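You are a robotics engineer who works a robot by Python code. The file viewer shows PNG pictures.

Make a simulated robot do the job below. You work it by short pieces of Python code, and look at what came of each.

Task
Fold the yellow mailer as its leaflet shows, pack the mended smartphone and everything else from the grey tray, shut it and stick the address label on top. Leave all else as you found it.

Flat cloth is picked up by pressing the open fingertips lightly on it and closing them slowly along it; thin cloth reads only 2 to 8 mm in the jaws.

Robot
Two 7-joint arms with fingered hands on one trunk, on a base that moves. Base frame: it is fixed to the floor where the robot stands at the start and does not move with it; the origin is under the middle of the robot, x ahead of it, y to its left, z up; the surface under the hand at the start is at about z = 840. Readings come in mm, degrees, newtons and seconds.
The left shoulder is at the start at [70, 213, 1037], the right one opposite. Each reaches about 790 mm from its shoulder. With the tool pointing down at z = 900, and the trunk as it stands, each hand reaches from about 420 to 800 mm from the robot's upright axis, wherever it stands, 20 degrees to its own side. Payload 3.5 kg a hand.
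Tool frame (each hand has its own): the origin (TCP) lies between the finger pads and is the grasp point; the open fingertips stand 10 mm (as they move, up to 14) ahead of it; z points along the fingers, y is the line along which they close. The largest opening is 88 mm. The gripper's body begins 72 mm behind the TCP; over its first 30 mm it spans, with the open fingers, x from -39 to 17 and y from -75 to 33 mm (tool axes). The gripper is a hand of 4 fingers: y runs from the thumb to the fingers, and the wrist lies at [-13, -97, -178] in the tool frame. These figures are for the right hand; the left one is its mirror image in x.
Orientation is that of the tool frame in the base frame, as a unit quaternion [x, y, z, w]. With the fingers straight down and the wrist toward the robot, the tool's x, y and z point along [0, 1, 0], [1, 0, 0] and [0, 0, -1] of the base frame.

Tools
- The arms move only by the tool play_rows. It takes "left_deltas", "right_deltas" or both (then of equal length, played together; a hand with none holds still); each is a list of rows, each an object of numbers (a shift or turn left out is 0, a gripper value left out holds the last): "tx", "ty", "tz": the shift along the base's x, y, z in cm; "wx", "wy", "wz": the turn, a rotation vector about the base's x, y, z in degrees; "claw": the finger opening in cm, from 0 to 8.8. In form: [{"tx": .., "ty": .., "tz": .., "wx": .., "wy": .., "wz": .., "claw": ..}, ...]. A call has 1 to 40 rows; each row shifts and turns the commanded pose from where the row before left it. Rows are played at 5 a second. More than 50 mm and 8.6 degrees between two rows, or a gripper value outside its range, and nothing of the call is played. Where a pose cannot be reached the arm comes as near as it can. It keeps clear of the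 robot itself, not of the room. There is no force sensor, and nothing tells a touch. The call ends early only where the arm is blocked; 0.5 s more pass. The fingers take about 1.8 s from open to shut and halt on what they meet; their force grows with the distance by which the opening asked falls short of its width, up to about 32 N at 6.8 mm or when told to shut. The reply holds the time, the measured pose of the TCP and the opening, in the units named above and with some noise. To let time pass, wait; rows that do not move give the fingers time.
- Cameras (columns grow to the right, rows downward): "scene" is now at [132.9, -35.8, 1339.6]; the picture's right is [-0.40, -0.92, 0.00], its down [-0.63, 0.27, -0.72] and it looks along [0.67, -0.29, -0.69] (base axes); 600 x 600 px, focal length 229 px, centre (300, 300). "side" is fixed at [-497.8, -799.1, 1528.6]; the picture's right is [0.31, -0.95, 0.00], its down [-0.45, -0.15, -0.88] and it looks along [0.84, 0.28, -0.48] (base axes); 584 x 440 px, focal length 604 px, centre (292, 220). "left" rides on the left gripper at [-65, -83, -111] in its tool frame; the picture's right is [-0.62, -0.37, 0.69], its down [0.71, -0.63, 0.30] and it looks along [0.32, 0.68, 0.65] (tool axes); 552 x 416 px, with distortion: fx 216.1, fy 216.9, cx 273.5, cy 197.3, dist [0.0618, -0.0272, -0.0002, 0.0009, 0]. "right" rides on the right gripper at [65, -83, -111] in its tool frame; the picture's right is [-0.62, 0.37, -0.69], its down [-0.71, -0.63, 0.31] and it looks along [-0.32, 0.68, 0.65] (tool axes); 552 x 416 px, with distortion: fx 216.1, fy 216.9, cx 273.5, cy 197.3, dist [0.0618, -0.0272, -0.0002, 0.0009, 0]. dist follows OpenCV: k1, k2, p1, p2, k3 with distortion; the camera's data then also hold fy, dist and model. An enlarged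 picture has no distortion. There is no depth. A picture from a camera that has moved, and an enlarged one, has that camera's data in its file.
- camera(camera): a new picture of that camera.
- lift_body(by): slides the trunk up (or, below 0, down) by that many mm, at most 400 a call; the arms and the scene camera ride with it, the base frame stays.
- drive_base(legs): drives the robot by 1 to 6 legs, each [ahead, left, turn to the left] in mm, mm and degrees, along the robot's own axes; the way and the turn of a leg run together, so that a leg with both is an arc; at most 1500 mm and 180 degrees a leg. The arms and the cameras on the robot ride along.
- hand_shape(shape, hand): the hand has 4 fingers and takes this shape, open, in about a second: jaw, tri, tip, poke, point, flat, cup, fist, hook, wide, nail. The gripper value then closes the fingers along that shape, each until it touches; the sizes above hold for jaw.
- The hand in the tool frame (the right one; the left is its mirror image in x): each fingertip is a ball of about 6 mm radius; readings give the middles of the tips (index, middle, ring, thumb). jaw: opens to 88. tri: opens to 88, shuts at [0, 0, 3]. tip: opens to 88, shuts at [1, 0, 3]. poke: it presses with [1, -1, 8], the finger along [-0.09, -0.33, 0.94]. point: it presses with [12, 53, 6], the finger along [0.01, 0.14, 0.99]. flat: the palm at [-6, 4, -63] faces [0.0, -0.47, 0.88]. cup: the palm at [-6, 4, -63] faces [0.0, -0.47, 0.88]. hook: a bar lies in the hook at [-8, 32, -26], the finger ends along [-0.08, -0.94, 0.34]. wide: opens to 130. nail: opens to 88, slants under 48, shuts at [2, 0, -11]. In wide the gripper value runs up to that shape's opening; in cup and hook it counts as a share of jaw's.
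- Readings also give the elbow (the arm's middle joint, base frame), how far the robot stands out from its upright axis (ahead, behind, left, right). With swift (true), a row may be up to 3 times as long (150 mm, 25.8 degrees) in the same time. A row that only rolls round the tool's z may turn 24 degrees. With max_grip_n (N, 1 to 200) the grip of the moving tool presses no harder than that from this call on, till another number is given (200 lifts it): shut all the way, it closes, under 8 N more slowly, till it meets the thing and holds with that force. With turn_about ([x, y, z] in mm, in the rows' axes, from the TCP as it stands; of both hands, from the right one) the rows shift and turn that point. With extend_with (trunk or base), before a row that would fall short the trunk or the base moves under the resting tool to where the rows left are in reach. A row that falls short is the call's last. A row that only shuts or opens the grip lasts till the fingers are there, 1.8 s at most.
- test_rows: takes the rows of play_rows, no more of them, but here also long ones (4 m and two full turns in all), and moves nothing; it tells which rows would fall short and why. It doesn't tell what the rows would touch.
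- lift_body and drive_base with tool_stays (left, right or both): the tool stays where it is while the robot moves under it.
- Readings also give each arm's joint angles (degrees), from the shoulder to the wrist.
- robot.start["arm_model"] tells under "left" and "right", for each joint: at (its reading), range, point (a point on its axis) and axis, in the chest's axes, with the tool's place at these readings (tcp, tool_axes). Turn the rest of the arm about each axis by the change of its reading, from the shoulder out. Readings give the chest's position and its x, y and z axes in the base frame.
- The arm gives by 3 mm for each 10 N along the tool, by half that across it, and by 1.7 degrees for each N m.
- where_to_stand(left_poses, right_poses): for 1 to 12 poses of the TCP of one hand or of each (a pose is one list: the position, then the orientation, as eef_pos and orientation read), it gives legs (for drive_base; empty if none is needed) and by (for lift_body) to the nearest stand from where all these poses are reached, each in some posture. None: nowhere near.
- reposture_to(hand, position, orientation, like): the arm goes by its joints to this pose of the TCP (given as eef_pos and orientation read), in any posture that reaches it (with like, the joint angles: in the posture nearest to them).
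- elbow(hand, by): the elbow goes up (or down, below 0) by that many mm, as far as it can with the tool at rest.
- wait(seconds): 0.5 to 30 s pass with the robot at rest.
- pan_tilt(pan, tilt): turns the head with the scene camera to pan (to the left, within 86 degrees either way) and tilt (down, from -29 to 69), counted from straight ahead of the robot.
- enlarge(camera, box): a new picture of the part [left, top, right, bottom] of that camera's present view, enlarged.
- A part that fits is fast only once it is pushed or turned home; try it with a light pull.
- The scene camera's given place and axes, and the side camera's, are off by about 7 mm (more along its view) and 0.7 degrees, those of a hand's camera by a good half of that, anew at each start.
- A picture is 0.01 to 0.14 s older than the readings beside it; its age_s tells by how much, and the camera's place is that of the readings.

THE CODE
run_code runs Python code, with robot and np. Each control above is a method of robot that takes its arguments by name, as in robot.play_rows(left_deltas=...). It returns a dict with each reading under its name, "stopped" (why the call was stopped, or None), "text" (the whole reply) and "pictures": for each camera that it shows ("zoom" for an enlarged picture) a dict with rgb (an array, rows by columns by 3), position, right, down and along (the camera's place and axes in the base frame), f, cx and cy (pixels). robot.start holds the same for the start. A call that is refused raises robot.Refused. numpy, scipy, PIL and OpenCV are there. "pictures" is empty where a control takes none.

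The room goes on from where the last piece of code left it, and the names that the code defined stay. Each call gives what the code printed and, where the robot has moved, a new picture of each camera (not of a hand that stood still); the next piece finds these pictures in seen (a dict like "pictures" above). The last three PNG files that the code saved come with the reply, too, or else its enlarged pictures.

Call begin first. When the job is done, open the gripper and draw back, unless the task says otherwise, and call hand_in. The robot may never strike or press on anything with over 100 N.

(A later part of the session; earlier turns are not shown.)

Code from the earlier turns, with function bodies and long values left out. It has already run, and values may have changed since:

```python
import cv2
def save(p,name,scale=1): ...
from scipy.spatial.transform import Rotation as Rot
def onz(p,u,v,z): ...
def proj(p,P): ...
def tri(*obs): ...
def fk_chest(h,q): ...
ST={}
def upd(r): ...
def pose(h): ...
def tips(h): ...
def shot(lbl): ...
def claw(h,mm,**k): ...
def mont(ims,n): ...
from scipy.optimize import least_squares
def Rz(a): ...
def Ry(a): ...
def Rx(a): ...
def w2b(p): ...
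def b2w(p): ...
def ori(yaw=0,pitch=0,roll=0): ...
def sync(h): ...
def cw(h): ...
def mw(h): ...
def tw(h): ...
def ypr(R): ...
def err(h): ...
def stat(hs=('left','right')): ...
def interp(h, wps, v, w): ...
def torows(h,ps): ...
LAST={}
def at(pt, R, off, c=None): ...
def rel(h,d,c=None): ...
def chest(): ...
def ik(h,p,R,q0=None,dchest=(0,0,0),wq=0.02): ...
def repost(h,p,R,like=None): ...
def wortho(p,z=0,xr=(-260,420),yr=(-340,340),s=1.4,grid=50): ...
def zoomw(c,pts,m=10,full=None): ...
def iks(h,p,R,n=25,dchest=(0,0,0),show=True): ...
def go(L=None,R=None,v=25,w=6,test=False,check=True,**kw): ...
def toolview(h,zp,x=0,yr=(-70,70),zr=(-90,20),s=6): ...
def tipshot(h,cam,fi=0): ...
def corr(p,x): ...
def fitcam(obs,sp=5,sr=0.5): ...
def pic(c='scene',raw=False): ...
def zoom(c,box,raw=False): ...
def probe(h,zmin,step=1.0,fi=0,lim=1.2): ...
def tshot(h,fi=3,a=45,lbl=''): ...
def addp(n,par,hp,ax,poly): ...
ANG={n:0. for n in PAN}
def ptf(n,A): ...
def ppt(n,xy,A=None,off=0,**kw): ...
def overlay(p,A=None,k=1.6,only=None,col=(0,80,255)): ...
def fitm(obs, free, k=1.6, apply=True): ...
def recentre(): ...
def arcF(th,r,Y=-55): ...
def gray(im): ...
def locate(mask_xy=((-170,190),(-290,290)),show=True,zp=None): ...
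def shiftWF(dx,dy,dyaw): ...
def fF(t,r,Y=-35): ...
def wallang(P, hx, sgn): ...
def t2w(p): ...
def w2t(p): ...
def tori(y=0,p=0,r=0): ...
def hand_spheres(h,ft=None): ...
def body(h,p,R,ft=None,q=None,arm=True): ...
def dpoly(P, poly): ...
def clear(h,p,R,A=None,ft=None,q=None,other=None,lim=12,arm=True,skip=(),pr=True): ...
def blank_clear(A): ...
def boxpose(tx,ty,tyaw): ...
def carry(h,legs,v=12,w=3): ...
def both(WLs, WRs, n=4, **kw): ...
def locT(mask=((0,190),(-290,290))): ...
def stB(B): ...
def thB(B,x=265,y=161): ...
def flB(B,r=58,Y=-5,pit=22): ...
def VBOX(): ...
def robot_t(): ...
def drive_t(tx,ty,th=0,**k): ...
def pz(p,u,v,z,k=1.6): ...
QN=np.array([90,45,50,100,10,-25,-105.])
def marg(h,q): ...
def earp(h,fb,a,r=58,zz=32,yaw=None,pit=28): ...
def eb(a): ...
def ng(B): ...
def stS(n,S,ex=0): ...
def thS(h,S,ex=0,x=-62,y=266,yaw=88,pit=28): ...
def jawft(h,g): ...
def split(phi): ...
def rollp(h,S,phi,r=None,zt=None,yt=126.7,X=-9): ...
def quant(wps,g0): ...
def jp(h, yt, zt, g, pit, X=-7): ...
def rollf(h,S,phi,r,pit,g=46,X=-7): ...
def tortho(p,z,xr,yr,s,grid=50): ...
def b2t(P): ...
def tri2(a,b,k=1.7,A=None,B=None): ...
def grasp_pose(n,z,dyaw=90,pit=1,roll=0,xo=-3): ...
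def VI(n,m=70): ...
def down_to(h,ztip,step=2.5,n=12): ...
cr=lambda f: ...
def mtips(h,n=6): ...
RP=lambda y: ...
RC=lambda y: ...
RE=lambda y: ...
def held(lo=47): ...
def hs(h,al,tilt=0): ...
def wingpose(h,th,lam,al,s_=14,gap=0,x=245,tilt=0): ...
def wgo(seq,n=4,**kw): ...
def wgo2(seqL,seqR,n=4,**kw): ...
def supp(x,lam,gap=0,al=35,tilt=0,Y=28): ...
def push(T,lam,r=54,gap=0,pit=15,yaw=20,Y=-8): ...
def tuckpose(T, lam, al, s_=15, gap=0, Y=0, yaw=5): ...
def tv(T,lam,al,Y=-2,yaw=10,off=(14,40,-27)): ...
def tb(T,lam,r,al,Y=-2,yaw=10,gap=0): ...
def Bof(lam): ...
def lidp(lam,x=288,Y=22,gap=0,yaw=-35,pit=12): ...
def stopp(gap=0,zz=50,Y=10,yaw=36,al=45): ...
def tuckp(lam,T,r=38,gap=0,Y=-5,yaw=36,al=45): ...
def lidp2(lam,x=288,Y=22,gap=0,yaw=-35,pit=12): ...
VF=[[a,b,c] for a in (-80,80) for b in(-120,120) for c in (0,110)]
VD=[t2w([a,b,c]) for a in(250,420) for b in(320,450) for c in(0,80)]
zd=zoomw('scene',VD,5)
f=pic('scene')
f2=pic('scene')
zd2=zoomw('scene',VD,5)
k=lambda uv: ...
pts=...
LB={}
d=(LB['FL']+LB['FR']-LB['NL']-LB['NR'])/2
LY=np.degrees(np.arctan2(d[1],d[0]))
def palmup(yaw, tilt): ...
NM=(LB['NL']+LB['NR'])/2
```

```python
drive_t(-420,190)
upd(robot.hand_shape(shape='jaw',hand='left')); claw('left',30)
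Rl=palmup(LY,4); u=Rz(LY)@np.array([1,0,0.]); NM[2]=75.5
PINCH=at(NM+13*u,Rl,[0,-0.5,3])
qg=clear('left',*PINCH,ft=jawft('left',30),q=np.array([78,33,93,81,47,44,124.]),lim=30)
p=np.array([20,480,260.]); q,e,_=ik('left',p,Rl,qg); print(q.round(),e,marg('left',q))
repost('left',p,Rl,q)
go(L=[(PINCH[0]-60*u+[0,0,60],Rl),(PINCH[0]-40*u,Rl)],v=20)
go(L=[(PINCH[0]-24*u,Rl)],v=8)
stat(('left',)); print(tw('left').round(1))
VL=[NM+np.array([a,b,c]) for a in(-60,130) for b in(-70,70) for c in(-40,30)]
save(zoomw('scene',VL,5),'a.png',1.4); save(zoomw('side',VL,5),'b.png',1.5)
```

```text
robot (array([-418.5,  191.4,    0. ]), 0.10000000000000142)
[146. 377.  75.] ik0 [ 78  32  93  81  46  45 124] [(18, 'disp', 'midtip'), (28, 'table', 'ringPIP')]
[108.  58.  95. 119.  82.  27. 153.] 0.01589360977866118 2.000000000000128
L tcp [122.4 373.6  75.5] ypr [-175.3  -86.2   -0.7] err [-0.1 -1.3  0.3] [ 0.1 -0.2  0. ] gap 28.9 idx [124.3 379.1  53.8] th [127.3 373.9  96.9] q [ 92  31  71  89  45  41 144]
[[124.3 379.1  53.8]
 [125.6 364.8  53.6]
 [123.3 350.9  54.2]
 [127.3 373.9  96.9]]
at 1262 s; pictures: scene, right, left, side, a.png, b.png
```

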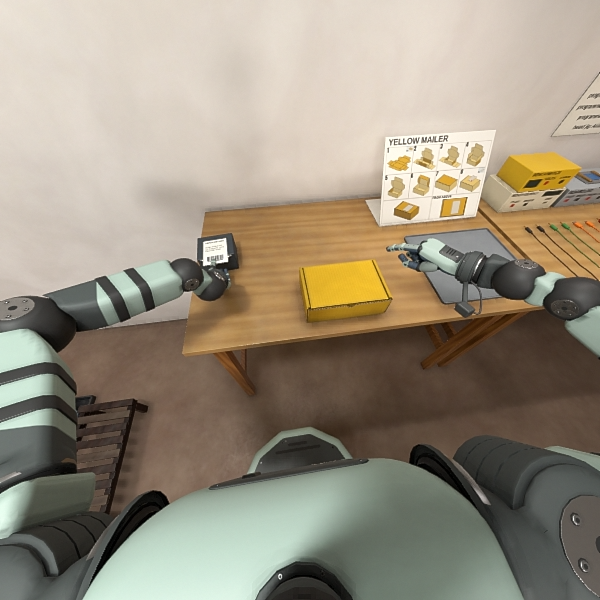

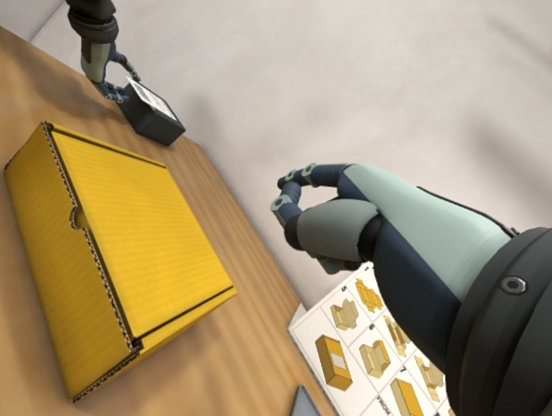

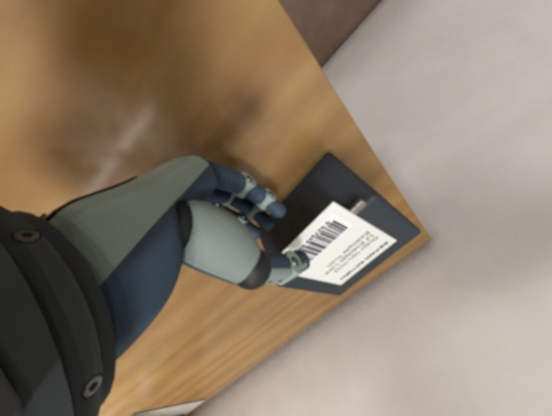

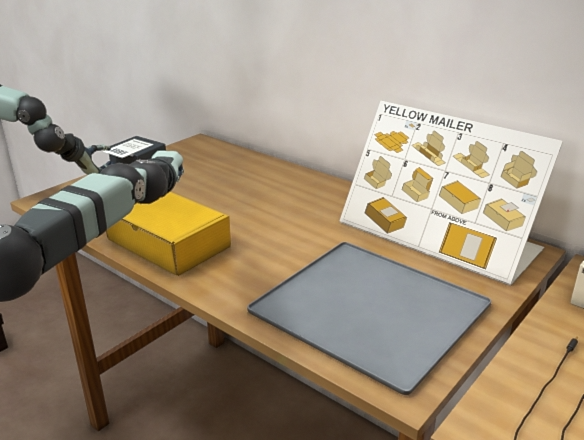

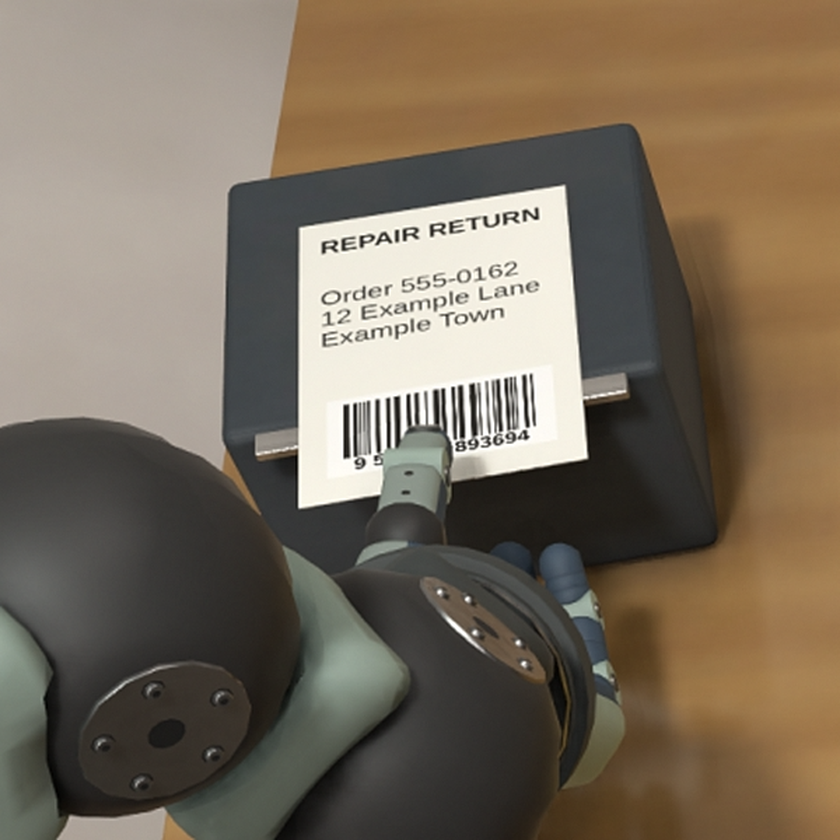

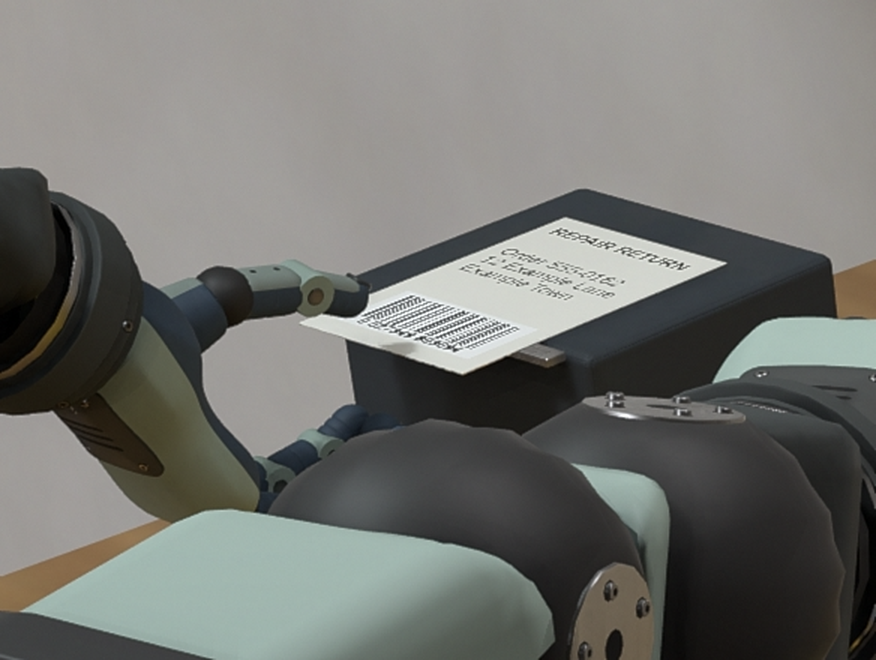

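```python
go(R=[rel('right',[-60,-120,130])],v=25)
go(L=[(PINCH[0]+[0,1,0],Rl)],v=4)
stat(('left',)); print(tw('left').round(1))
claw('left',14); upd(robot.wait(seconds=0.5)); print(tw('left').round(1))
VL2=[NM+np.array([a,b,c]) for a in(-50,70) for b in(-60,60) for c in(-40,30)]
save(zoomw('scene',VL2,5),'a.png',1.2); save(zoomw('side',VL2,5),'b.png',1.5)
```

```text
L tcp [147.6 377.8  73.8] ypr [-173.8  -86.3    0.8] err [ 1.2 -0.4 -1.4] [-0.  -0.3  0. ] gap 28.9 idx [149.5 383.3  52.1] th [152.5 378.2  95.2] q [ 91  29  70  82  42  37 140]
[[149.5 383.3  52.1]
 [150.8 369.   51.9]
 [148.6 355.1  52.6]
 [152.5 378.2  95.2]]
[[148.6 382.9  61.9]
 [150.6 369.5  61.4]
 [149.2 355.2  61. ]
 [150.  378.   87.7]]
at 1268 s; pictures: scene, right, left, side, a.png, b.png
```

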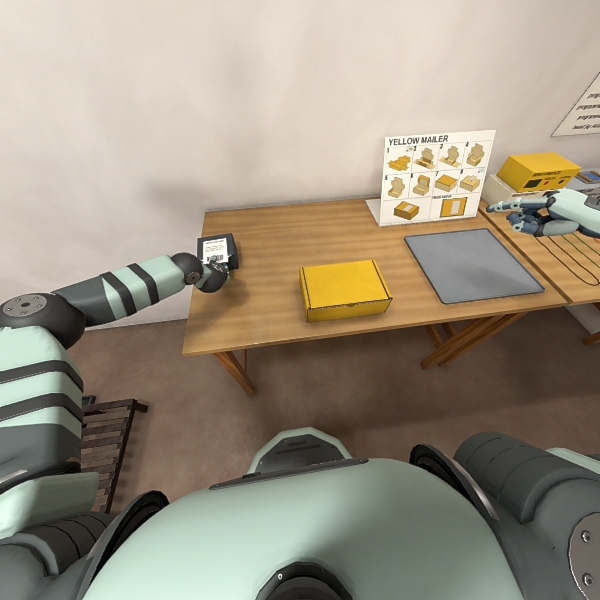

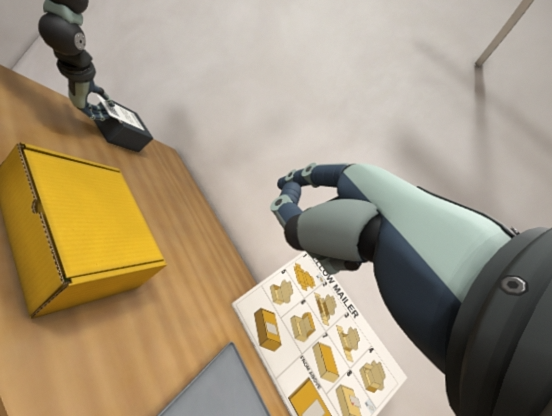

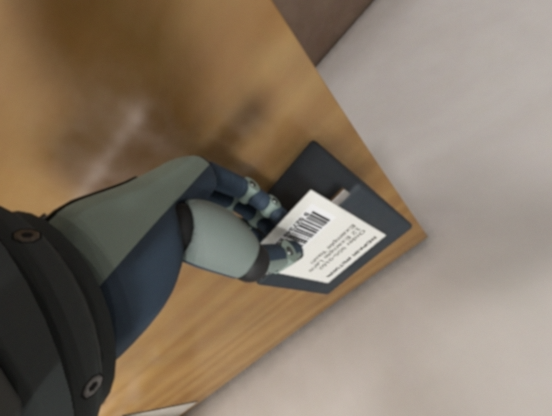

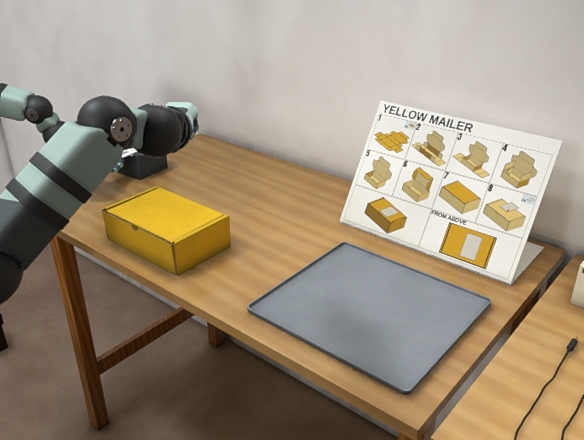

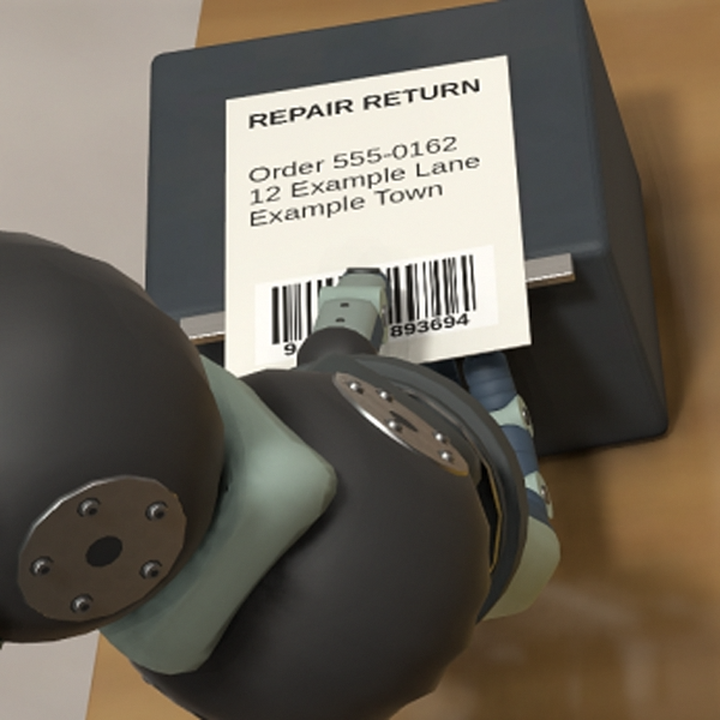

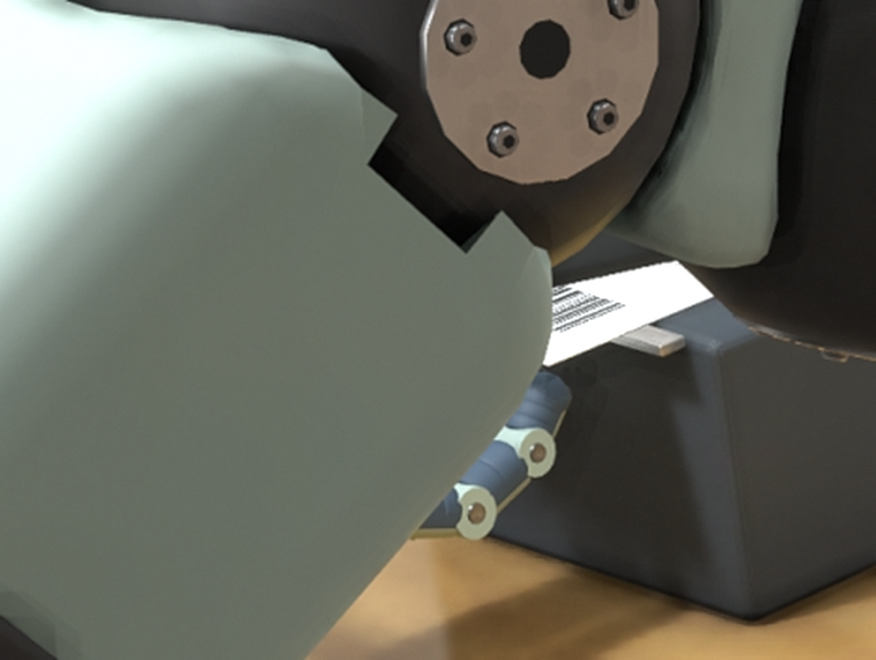

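```python
go(R=[([-90,-160,150],cw('right')[1])],v=25)
go(L=[rel('left',[0,0,1.5])],check=False)
claw('left',0,max_grip_n=15); upd(robot.wait(seconds=1))
stat(('left',)); print(tw('left').round(1))
VL=[NM+np.array([a,b,c]) for a in(-50,130) for b in(-60,60) for c in(-40,40)]
save(zoomw('scene',VL,5),'a.png',1.2); save(zoomw('side',VL,5),'b.png',1.5); save(zoomw('right',VL,3),'c.png',1.5)
```

```text
L tcp [147.9 376.2  75.8] ypr [-173.6  -86.2    1.1] err [ 1.5 -2.  -0.9] [-0.1 -0.2 -0.1] gap 0.1 idx [149.9 383.9  73.2] th [150.2 377.2  82.1] q [ 91  29  70  82  42  37 140]
[[149.9 383.9  73.2]
 [151.5 367.4  73.9]
 [151.1 353.3  74.2]
 [150.2 377.2  82.1]]
at 1273 s; pictures: scene, right, left, side, a.png, b.png, c.png
```

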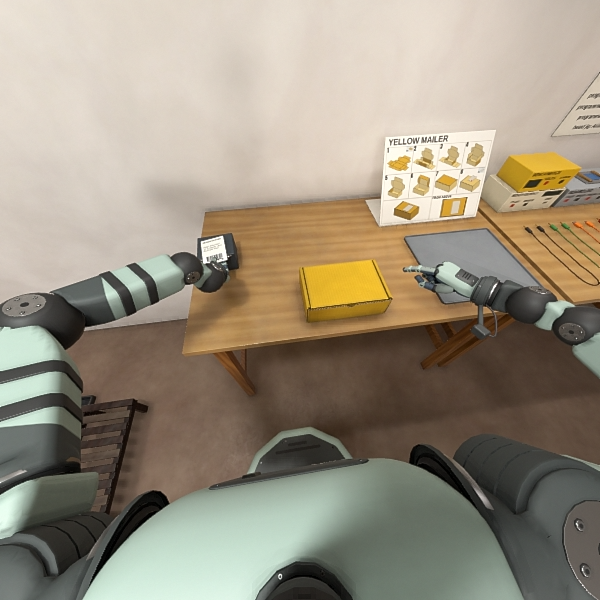

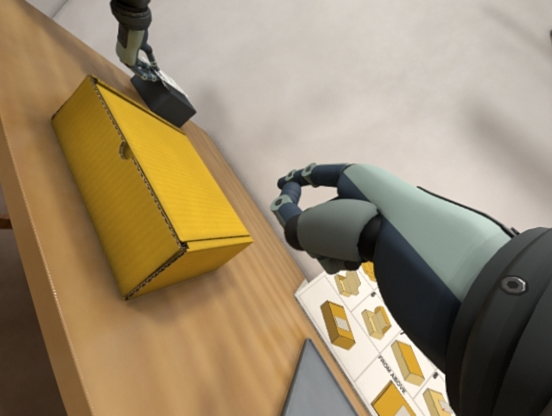

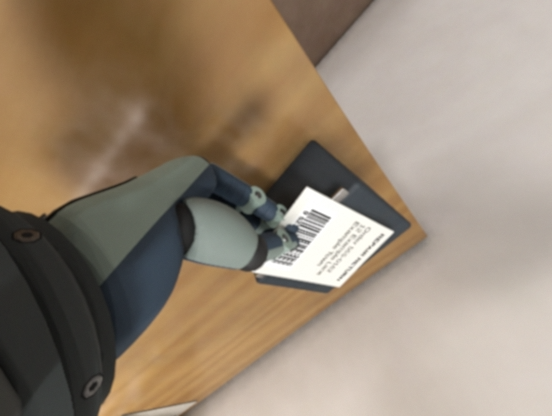

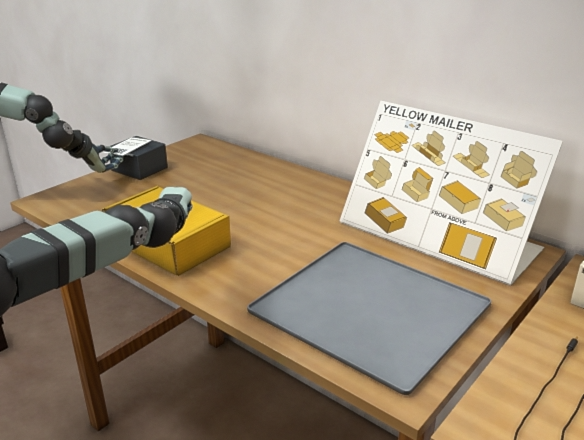

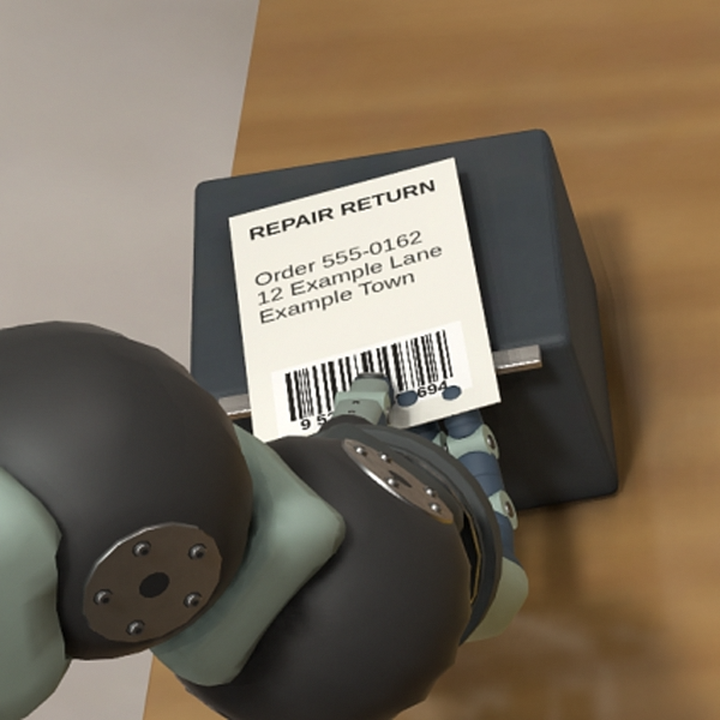

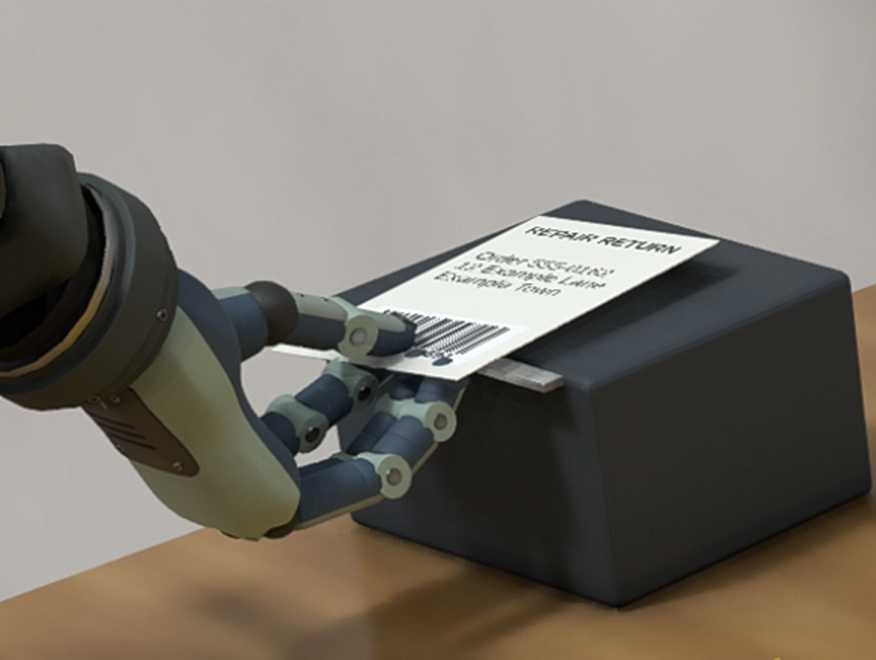

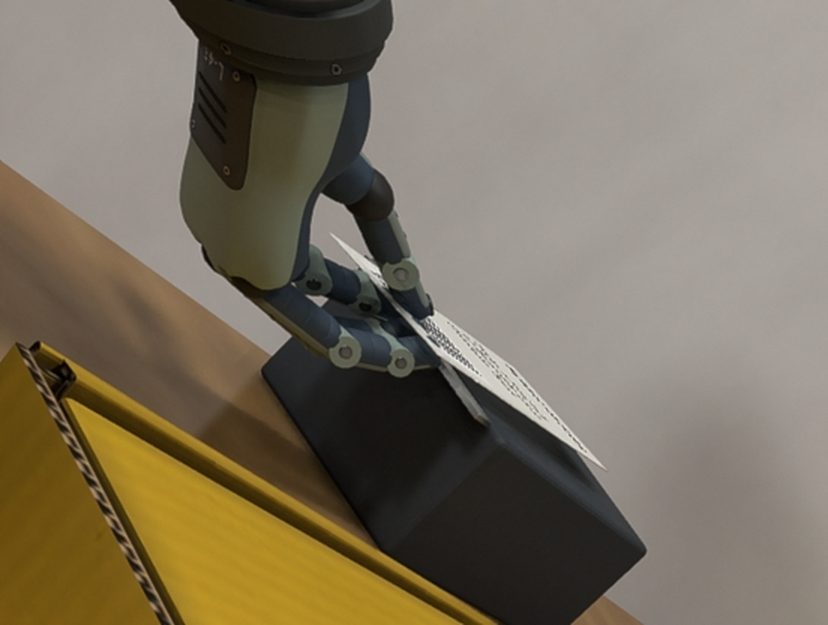

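```python
cl=lambda f: cv2.resize(f[130:320,210:440],None,fx=2,fy=2,interpolation=cv2.INTER_CUBIC)
f0=pic('left')['rgb']
go(L=[rel('left',[-4,0,15])],v=3)
f1=pic('left')['rgb']
upd(robot.wait(seconds=5))
f2=pic('left')['rgb']
stat(('left',)); print(np.array(ST['left_fingertips']).round(1).tolist())
save(np.hstack([cl(f0),cl(f1),cl(f2)]),'a.png'); save(zoomw('side',VL,5),'b.png',1.5)
```

```text
L tcp [142.8 376.4  92.5] ypr [-173.6  -86.2    1.1] err [ 0.3 -1.7  0.8] [-0.1 -0.2 -0.1] gap 0.1 idx [145.9 382.   89.4] th [144.4 378.1  97.2] q [ 93  30  72  84  45  37 141]
[[-5.3, 2.8, 3.8], [8.6, 1.6, 2.0], [24.2, -1.7, -0.8], [-1.5, -4.8, 1.5]]
at 1280 s; pictures: scene, left, side, a.png, b.png
```

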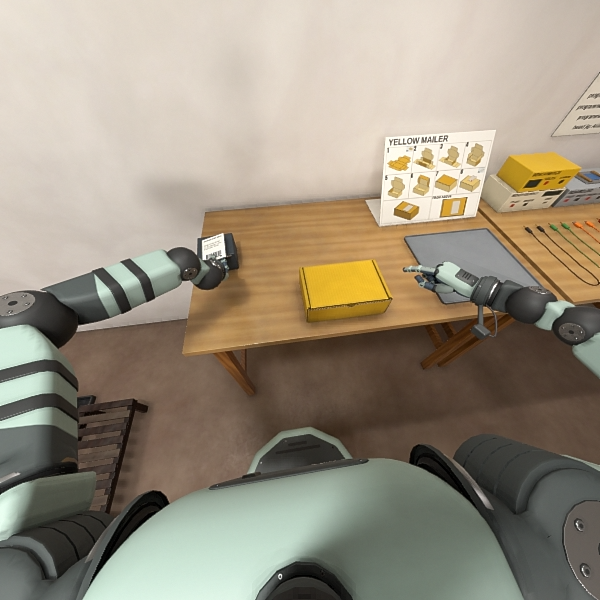

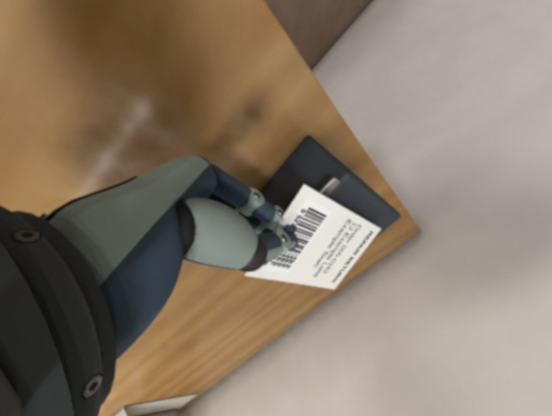

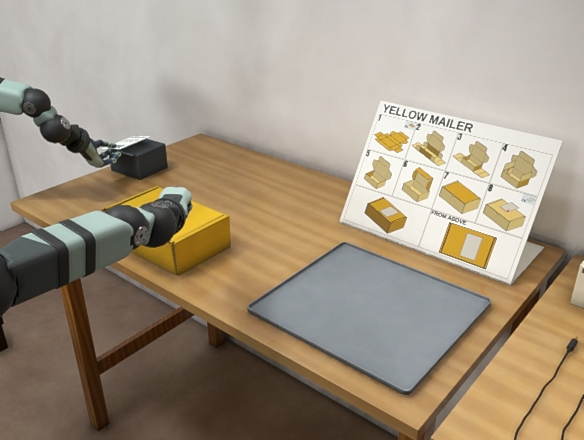

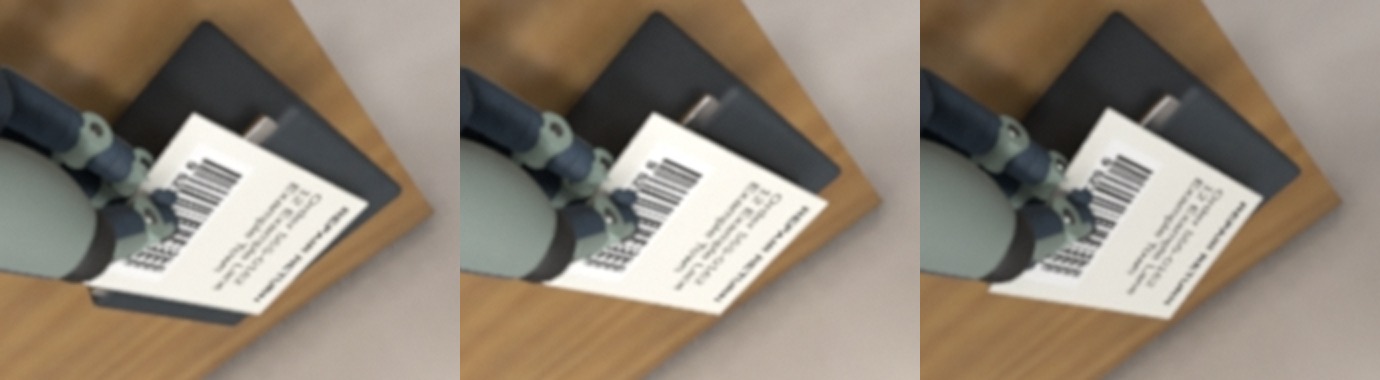

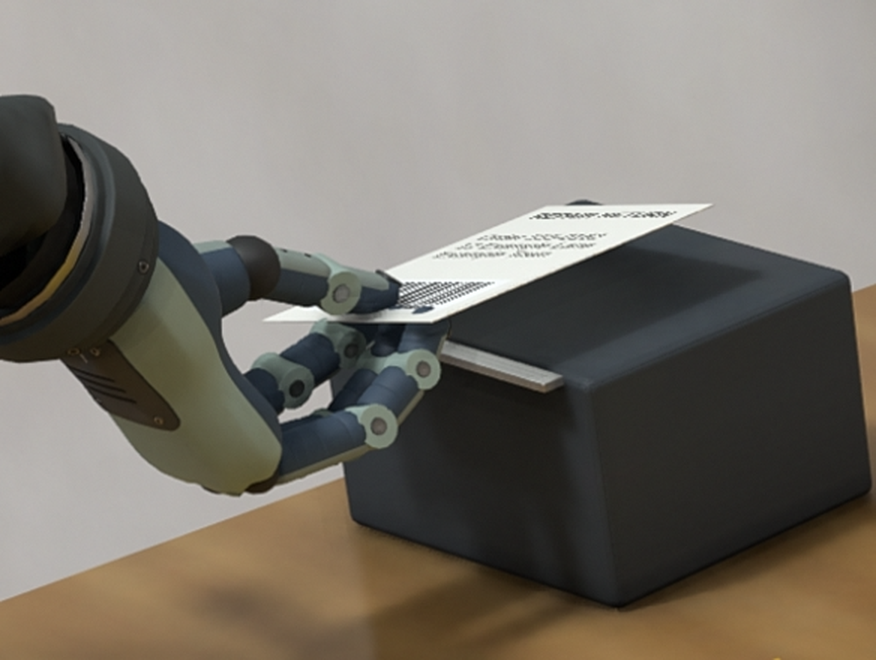

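```python
ims=[]
for i in range(3):
    upd(robot.wait(seconds=4)); ims.append(cl(pic('left')['rgb'])); print(np.array(ST['left_fingertips']).round(1).tolist())
save(np.hstack(ims),'a.png'); save(zoomw('side',VL,5),'b.png',1.5)
```

```text
[[-5.3, 2.8, 3.8], [8.4, 2.2, 2.8], [22.8, -0.3, 0.2], [-0.3, -4.9, 2.0]]
[[-5.3, 2.8, 3.8], [8.6, 3.0, 3.9], [22.8, -0.1, 0.7], [-0.3, -4.9, 2.0]]
[[-5.3, 2.8, 3.8], [8.2, 2.0, 3.9], [24.1, 0.2, -0.4], [-0.3, -4.9, 2.0]]
at 1292 s; pictures: scene, side, a.png, b.png
```

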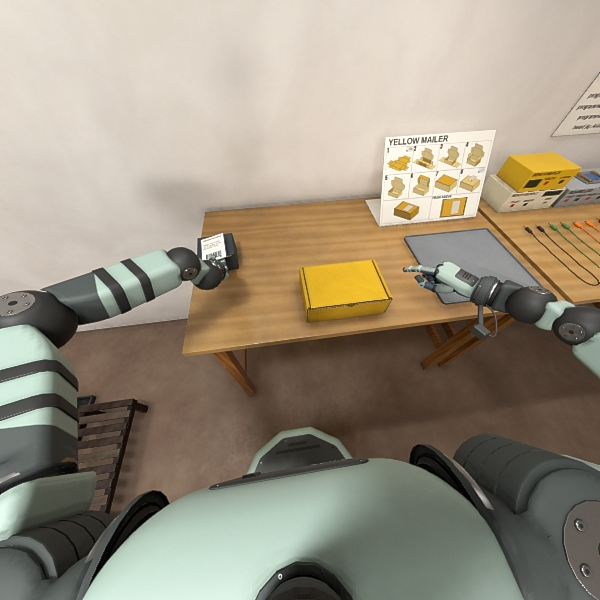

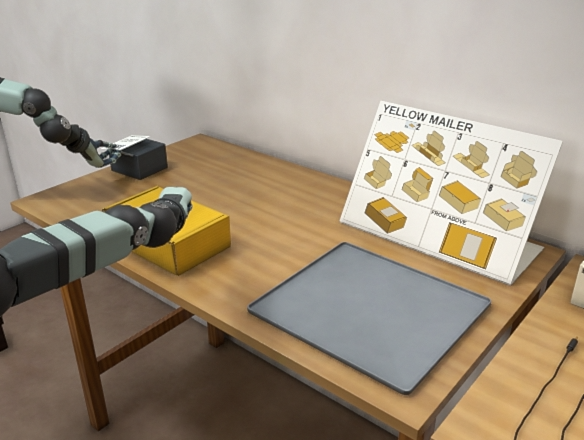

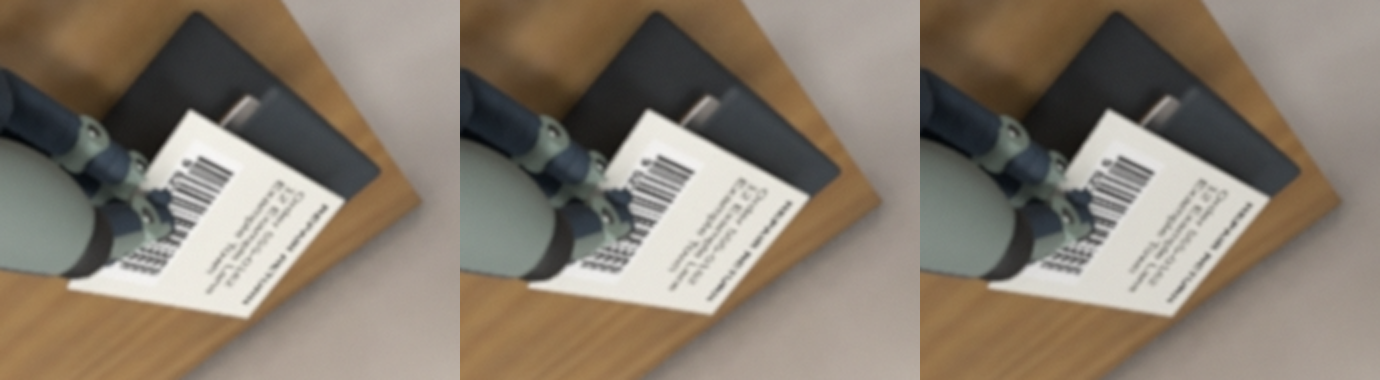

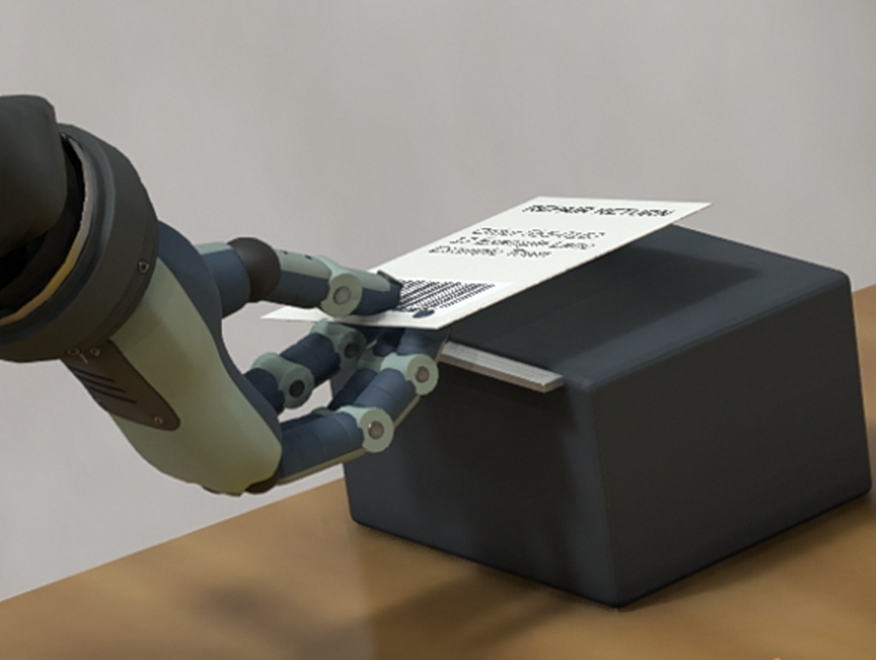

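```python
go(L=[rel('left',[-30,-5,30]),([60,330,160],Rl)],v=10)
print(robot_t(), ST['left_joint angles'])
Rp=palmup(-5,30)@Rz(0)
for dx,dy in ((-60,-250),(-100,-250),(-100,-330),(-60,-330)):
    q,e,pp=ik('left',np.array([-48,-23,113.]),Rp,ST['left_joint angles'],dchest=(dx,dy,0)); print(dx,dy,q.round(),round(e,1),marg('left',q).round(),pp[3].round())
    q,e,pp=ik('right',np.array([45,-23,90.]),ori(65,10),QN,dchest=(dx,dy,0)); print('    R',q.round(),round(e,1),marg('right',q).round())
save(cl(pic('left')['rgb']),'a.png')
```

```text
(array([-418.5,  191.4,    0. ]), 0.10000000000000142) [99.8, 27.5, 80.2, 105.4, 75.5, 41.8, 170.8]
-60 -250 [ 98.  12.  87.  91.  82.  14. 163.] 0.0 2.0 [-239.  191.  360.]
    R [ 97.   7.  60.  51.  18. -30. -84.] 0.0 30.0
-100 -250 [ 98.  10.  86.  78.  78.  12. 153.] 0.0 6.0 [-278.  177.  358.]
    R [ 88.  -8.  44.  14.   2. -51. -70.] 0.6 12.0
-100 -330 [ 98.  24.  85.  88.  77.  12. 149.] 0.0 7.0 [-292.  169.  358.]
    R [ 87. -16.  39.  11.   0. -45. -62.] 18.0 7.0
-60 -330 [ 99.  27.  85. 101.  80.  14. 158.] 0.0 4.0 [-258.  185.  360.]
    R [ 94.  -8.  56.  35.  17. -33. -77.] 0.0 15.0
at 1295 s; pictures: scene, left, side, a.png
```

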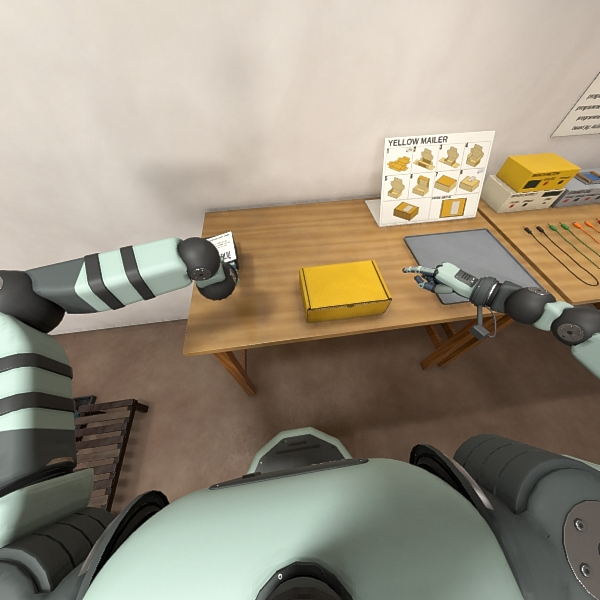

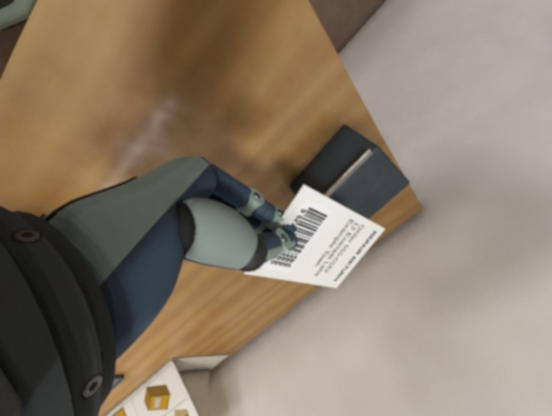

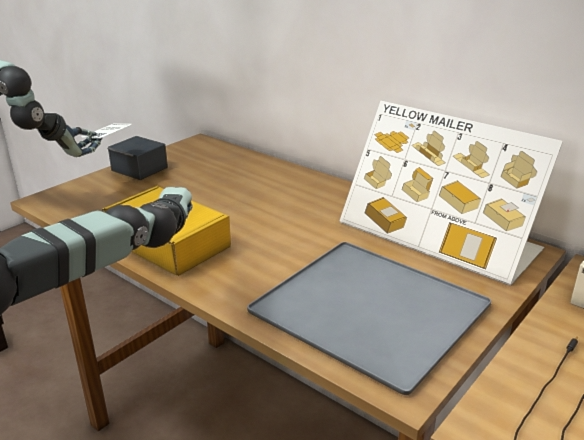

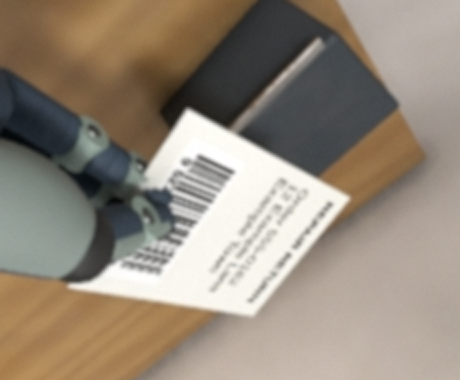

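```python
zl=zoom('left',[225,165,405,305]); save(zl,'a.png',1.6); print(zl['rgb'].shape)
best=[]
for dx in (0,-50,-100):
  for dy in (-200,-280,-360):
    for dz in (0,110):
        S=iks('left',np.array([-48,-23,113.]),palmup(-5,30),n=5,dchest=(dx,dy,dz),show=False)
        q2,e2,_=ik('right',np.array([45,-23,90.]),ori(45,10),QN,dchest=(dx,dy,dz))
        if S: print(dx,dy,dz,S[0][0].round(),round(S[0][1]),S[0][2][3].round(),'| R',round(e2),marg('right',q2).round())
```

```text
(417, 552, 3)
0 -200 0 [ 129.   -7.   51.  105.   45.   -5. -165.] 7 [-236.  146.  490.] | R 0 50.0
0 -200 110 [ 32.   1. 119.  98. -44. 104.  12.] 11 [-303.  188.  187.] | R 0 47.0
0 -280 110 [ 118.   -5.   33.  110.   32.   13. -169.] 3 [-201.   87.  545.] | R 0 34.0
0 -360 0 [113.  33.  69. 121.  69.  10. 171.] 1 [-226.  186.  414.] | R 0 22.0
0 -360 110 [ 98.  31.  61. 114.  59.  26. 164.] 8 [-206.  176.  453.] | R 0 19.0
-50 -200 0 [ 129.  -11.   42.   94.   36.  -12. -170.] 2 [-286.  129.  484.] | R 0 43.0
-50 -200 110 [ 89.   1.  74.  81.  68.  21. 164.] 8 [-226.  185.  417.] | R 0 40.0
-50 -280 0 [114.  15.  65. 101.  63.   4. 171.] 1 [-249.  176.  426.] | R 0 31.0
-50 -280 110 [ 30.   4. 134.  96. -53. 101. -11.] 13 [-358.  124.  183.] | R 0 27.0
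-50 -360 0 [118.  28.  58. 109.  59.   5. 164.] 8 [-273.  163.  433.] | R 0 15.0
-50 -360 110 [ 95.  30.  66. 102.  58.  21. 154.] 18 [-252.  170.  441.] | R 0 8.0
-100 -200 0 [107.  -2.  69.  73.  66.  -1. 162.] 10 [-287.  169.  397.] | R 0 34.0
-100 -200 110 [ 85.  -1.  79.  64.  67.  19. 148.] 17 [-278.  172.  401.] | R 0 29.0
-100 -280 0 [110.  12.  65.  87.  62.   0. 160.] 12 [-291.  162.  412.] | R 0 20.0
-100 -280 110 [ 89.  13.  73.  79.  62.  17. 150.] 22 [-278.  167.  419.] | R 1 9.0
-100 -360 0 [113.  25.  60.  94.  59.   1. 154.] 18 [-310.  147.  418.] | R 8 2.0
-100 -360 110 [ 92.  26.  69.  87.  57.  16. 144.] 27 [-294.  153.  429.] | R 27 2.0
at 1295 s; pictures: a.png
```

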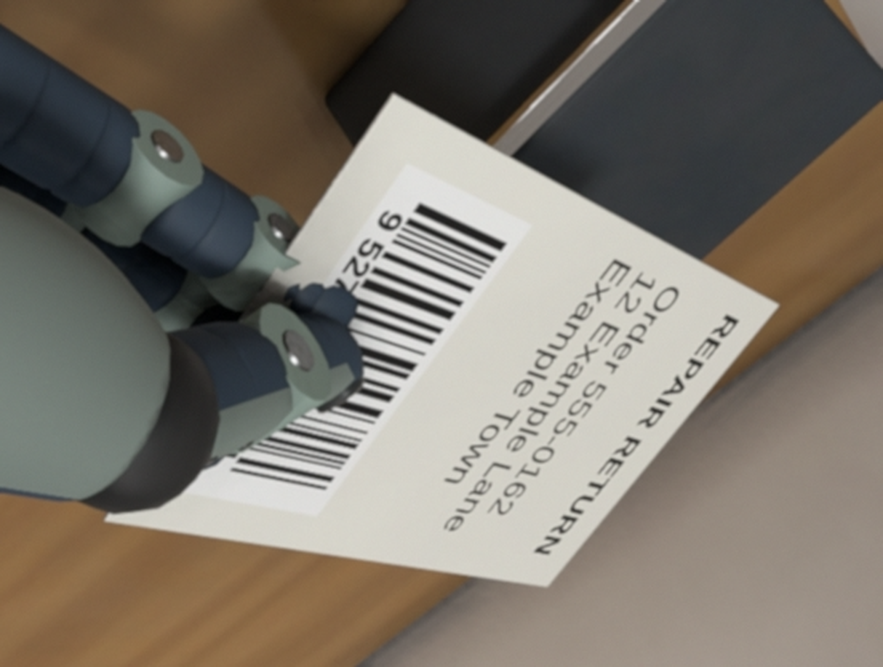

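```python
LC=np.array([[-57.15,38.05,0],[57.15,38.05,0],[57.15,-38.05,0],[-57.15,-38.05,0]])  # NL FL FR NR
def labelpose(obs,x0):
    def f(x):
        Rr=Rot.from_rotvec(x[3:]).as_matrix(); P=LC@Rr.T+x[:3]
        return np.concatenate([(proj(p,w2b(P[i]))[0]-np.array(k(uv)))*w for p,i,uv,w in obs])
    s=least_squares(f,x0); return s.x[:3],Rot.from_rotvec(s.x[3:]).as_matrix(),s.fun
pm,Rm=mw('left')
c,Rr,res=labelpose([(zl,0,(392,93),1),(zl,1,(780,306),1),(zl,2,(549,587),1),(zl,3,(104,520),1)],np.r_[pm+[47,0,5],0,0,0.1])
print(c.round(1),Rot.from_matrix(Rr).as_euler('ZYX',degrees=True).round(1),res.round(1))
LT=(Rm.T@(c-pm),Rm.T@Rr); print('in tool',LT[0].round(1),LT[1].round(3))
print('tips in label frame',((np.array(ST['left_fingertips'])-LT[0])@LT[1]).round(1))
def handfor(c,R): Rh=R@LT[1].T; return c-Rh@LT[0],Rh
p,R=handfor(np.array([0,-23,100.]),Rz(-1.5)@Ry(19)); print(p.round(1),R.round(2))
for dx,dy,dz in ((-100,-280,110),(-100,-240,110),(-70,-300,110),(-130,-280,60),(-130,-280,110)):
    q,e,pp=ik('left',p,R,np.array([89,13,73,79,62,17,150.]),dchest=(dx,dy,dz)); print(dx,dy,dz,q.round(),round(e,1),marg('left',q).round())
    q2,e2,_=ik('right',np.array([45,-23,90.]),ori(30,20),QN,dchest=(dx,dy,dz)); print('   R',q2.round(),round(e2,1),marg('right',q2).round())
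```

```text
[107.3 336.5 159.7] [ 7.6 -1.  -9.7] [ 0.1  0.3  0.1 -0.5 -0.1  0.5 -0.1 -0.2]
in tool [-2.4 -1.2 47.5] [[-0.  -1.  -0.2]
 [-0.1  0.2 -1. ]
 [ 1.  -0.  -0.1]]
tips in label frame [[-43.7   4.6   0.5]
 [-44.1  -8.8  -1. ]
 [-48.4 -24.1   0.3]
 [-45.1  -1.6   8. ]]
[-44.  -22.9 118. ] [[-0.1 -0.4  0.9]
 [-1.   0.2 -0.1]
 [-0.1 -0.9 -0.4]]
-100 -280 110 [ 90.   9.  69.  80.  64.  25. 151.] 0.0 20.0
   R [ 76.   1.  71.  45.  11.  12. -77.] 0.0 24.0
-100 -240 110 [ 90.   2.  70.  73.  65.  24. 153.] 0.0 19.0
   R [ 78.   8.  70.  53.  10.  12. -78.] 0.0 31.0
-70 -300 110 [ 91.  15.  69.  91.  67.  29. 157.] 0.0 15.0
   R [ 77.   3.  71.  56.  12.  21. -76.] 0.0 26.0
-130 -280 60 [ 96.   8.  72.  74.  67.  18. 147.] 0.0 17.0
   R [ 82.  -3.  70.  36.  16.   4. -74.] 0.0 20.0
-130 -280 110 [ 90.   7.  68.  70.  61.  21. 145.] 0.0 23.0
   R [ 73. -14.  55.  14.   8.  -7. -65.] 0.4 9.0
at 1295 s; pictures: none, as the robot has not moved
```

```python
LT=(LT[0]+LT[1]@np.array([0,0,3.7]),LT[1])
upd(robot.lift_body(by=105)); sync('left'); sync('right')
drive_t(-518,-80)
stat()
z=zoomw('scene',VF,15); ANG.update(lid=91.5,B=89.5)
save(overlay(z,only=None),'a.png'); save(cl(pic('left')['rgb']),'b.png')
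print(go(L=[handfor(np.array([0,-23,170.]),Rz(-1.5)@Ry(10)),handfor(np.array([0,-23,100.]),Rz(-1.5)@Ry(19))],test=True))
```

```text
robot (array([-523.2,  -78.1,    0. ]), -0.3000000000000007)
L tcp [-41.5  54.5 264.9] ypr [-173.6  -86.2    1.1] err [0. 0. 0.] [0. 0. 0.] gap 0.1 idx [-38.3  60.6 262.2] th [-39.   56.2 270.6] q [100  27  80 106  76  42 171]
R tcp [-192.7 -434.8  255.4] ypr [35.7 34.9 -0. ] err [0. 0. 0.] [0. 0. 0.] gap 80.8 idx [-164.7 -400.5  284.9] th [-195.1 -417.7  289.5] q [ 107  105   65  116   17  -20 -106]
8 rows: ok
True
at 1300 s; pictures: scene, right, left, side, a.png, b.png
```

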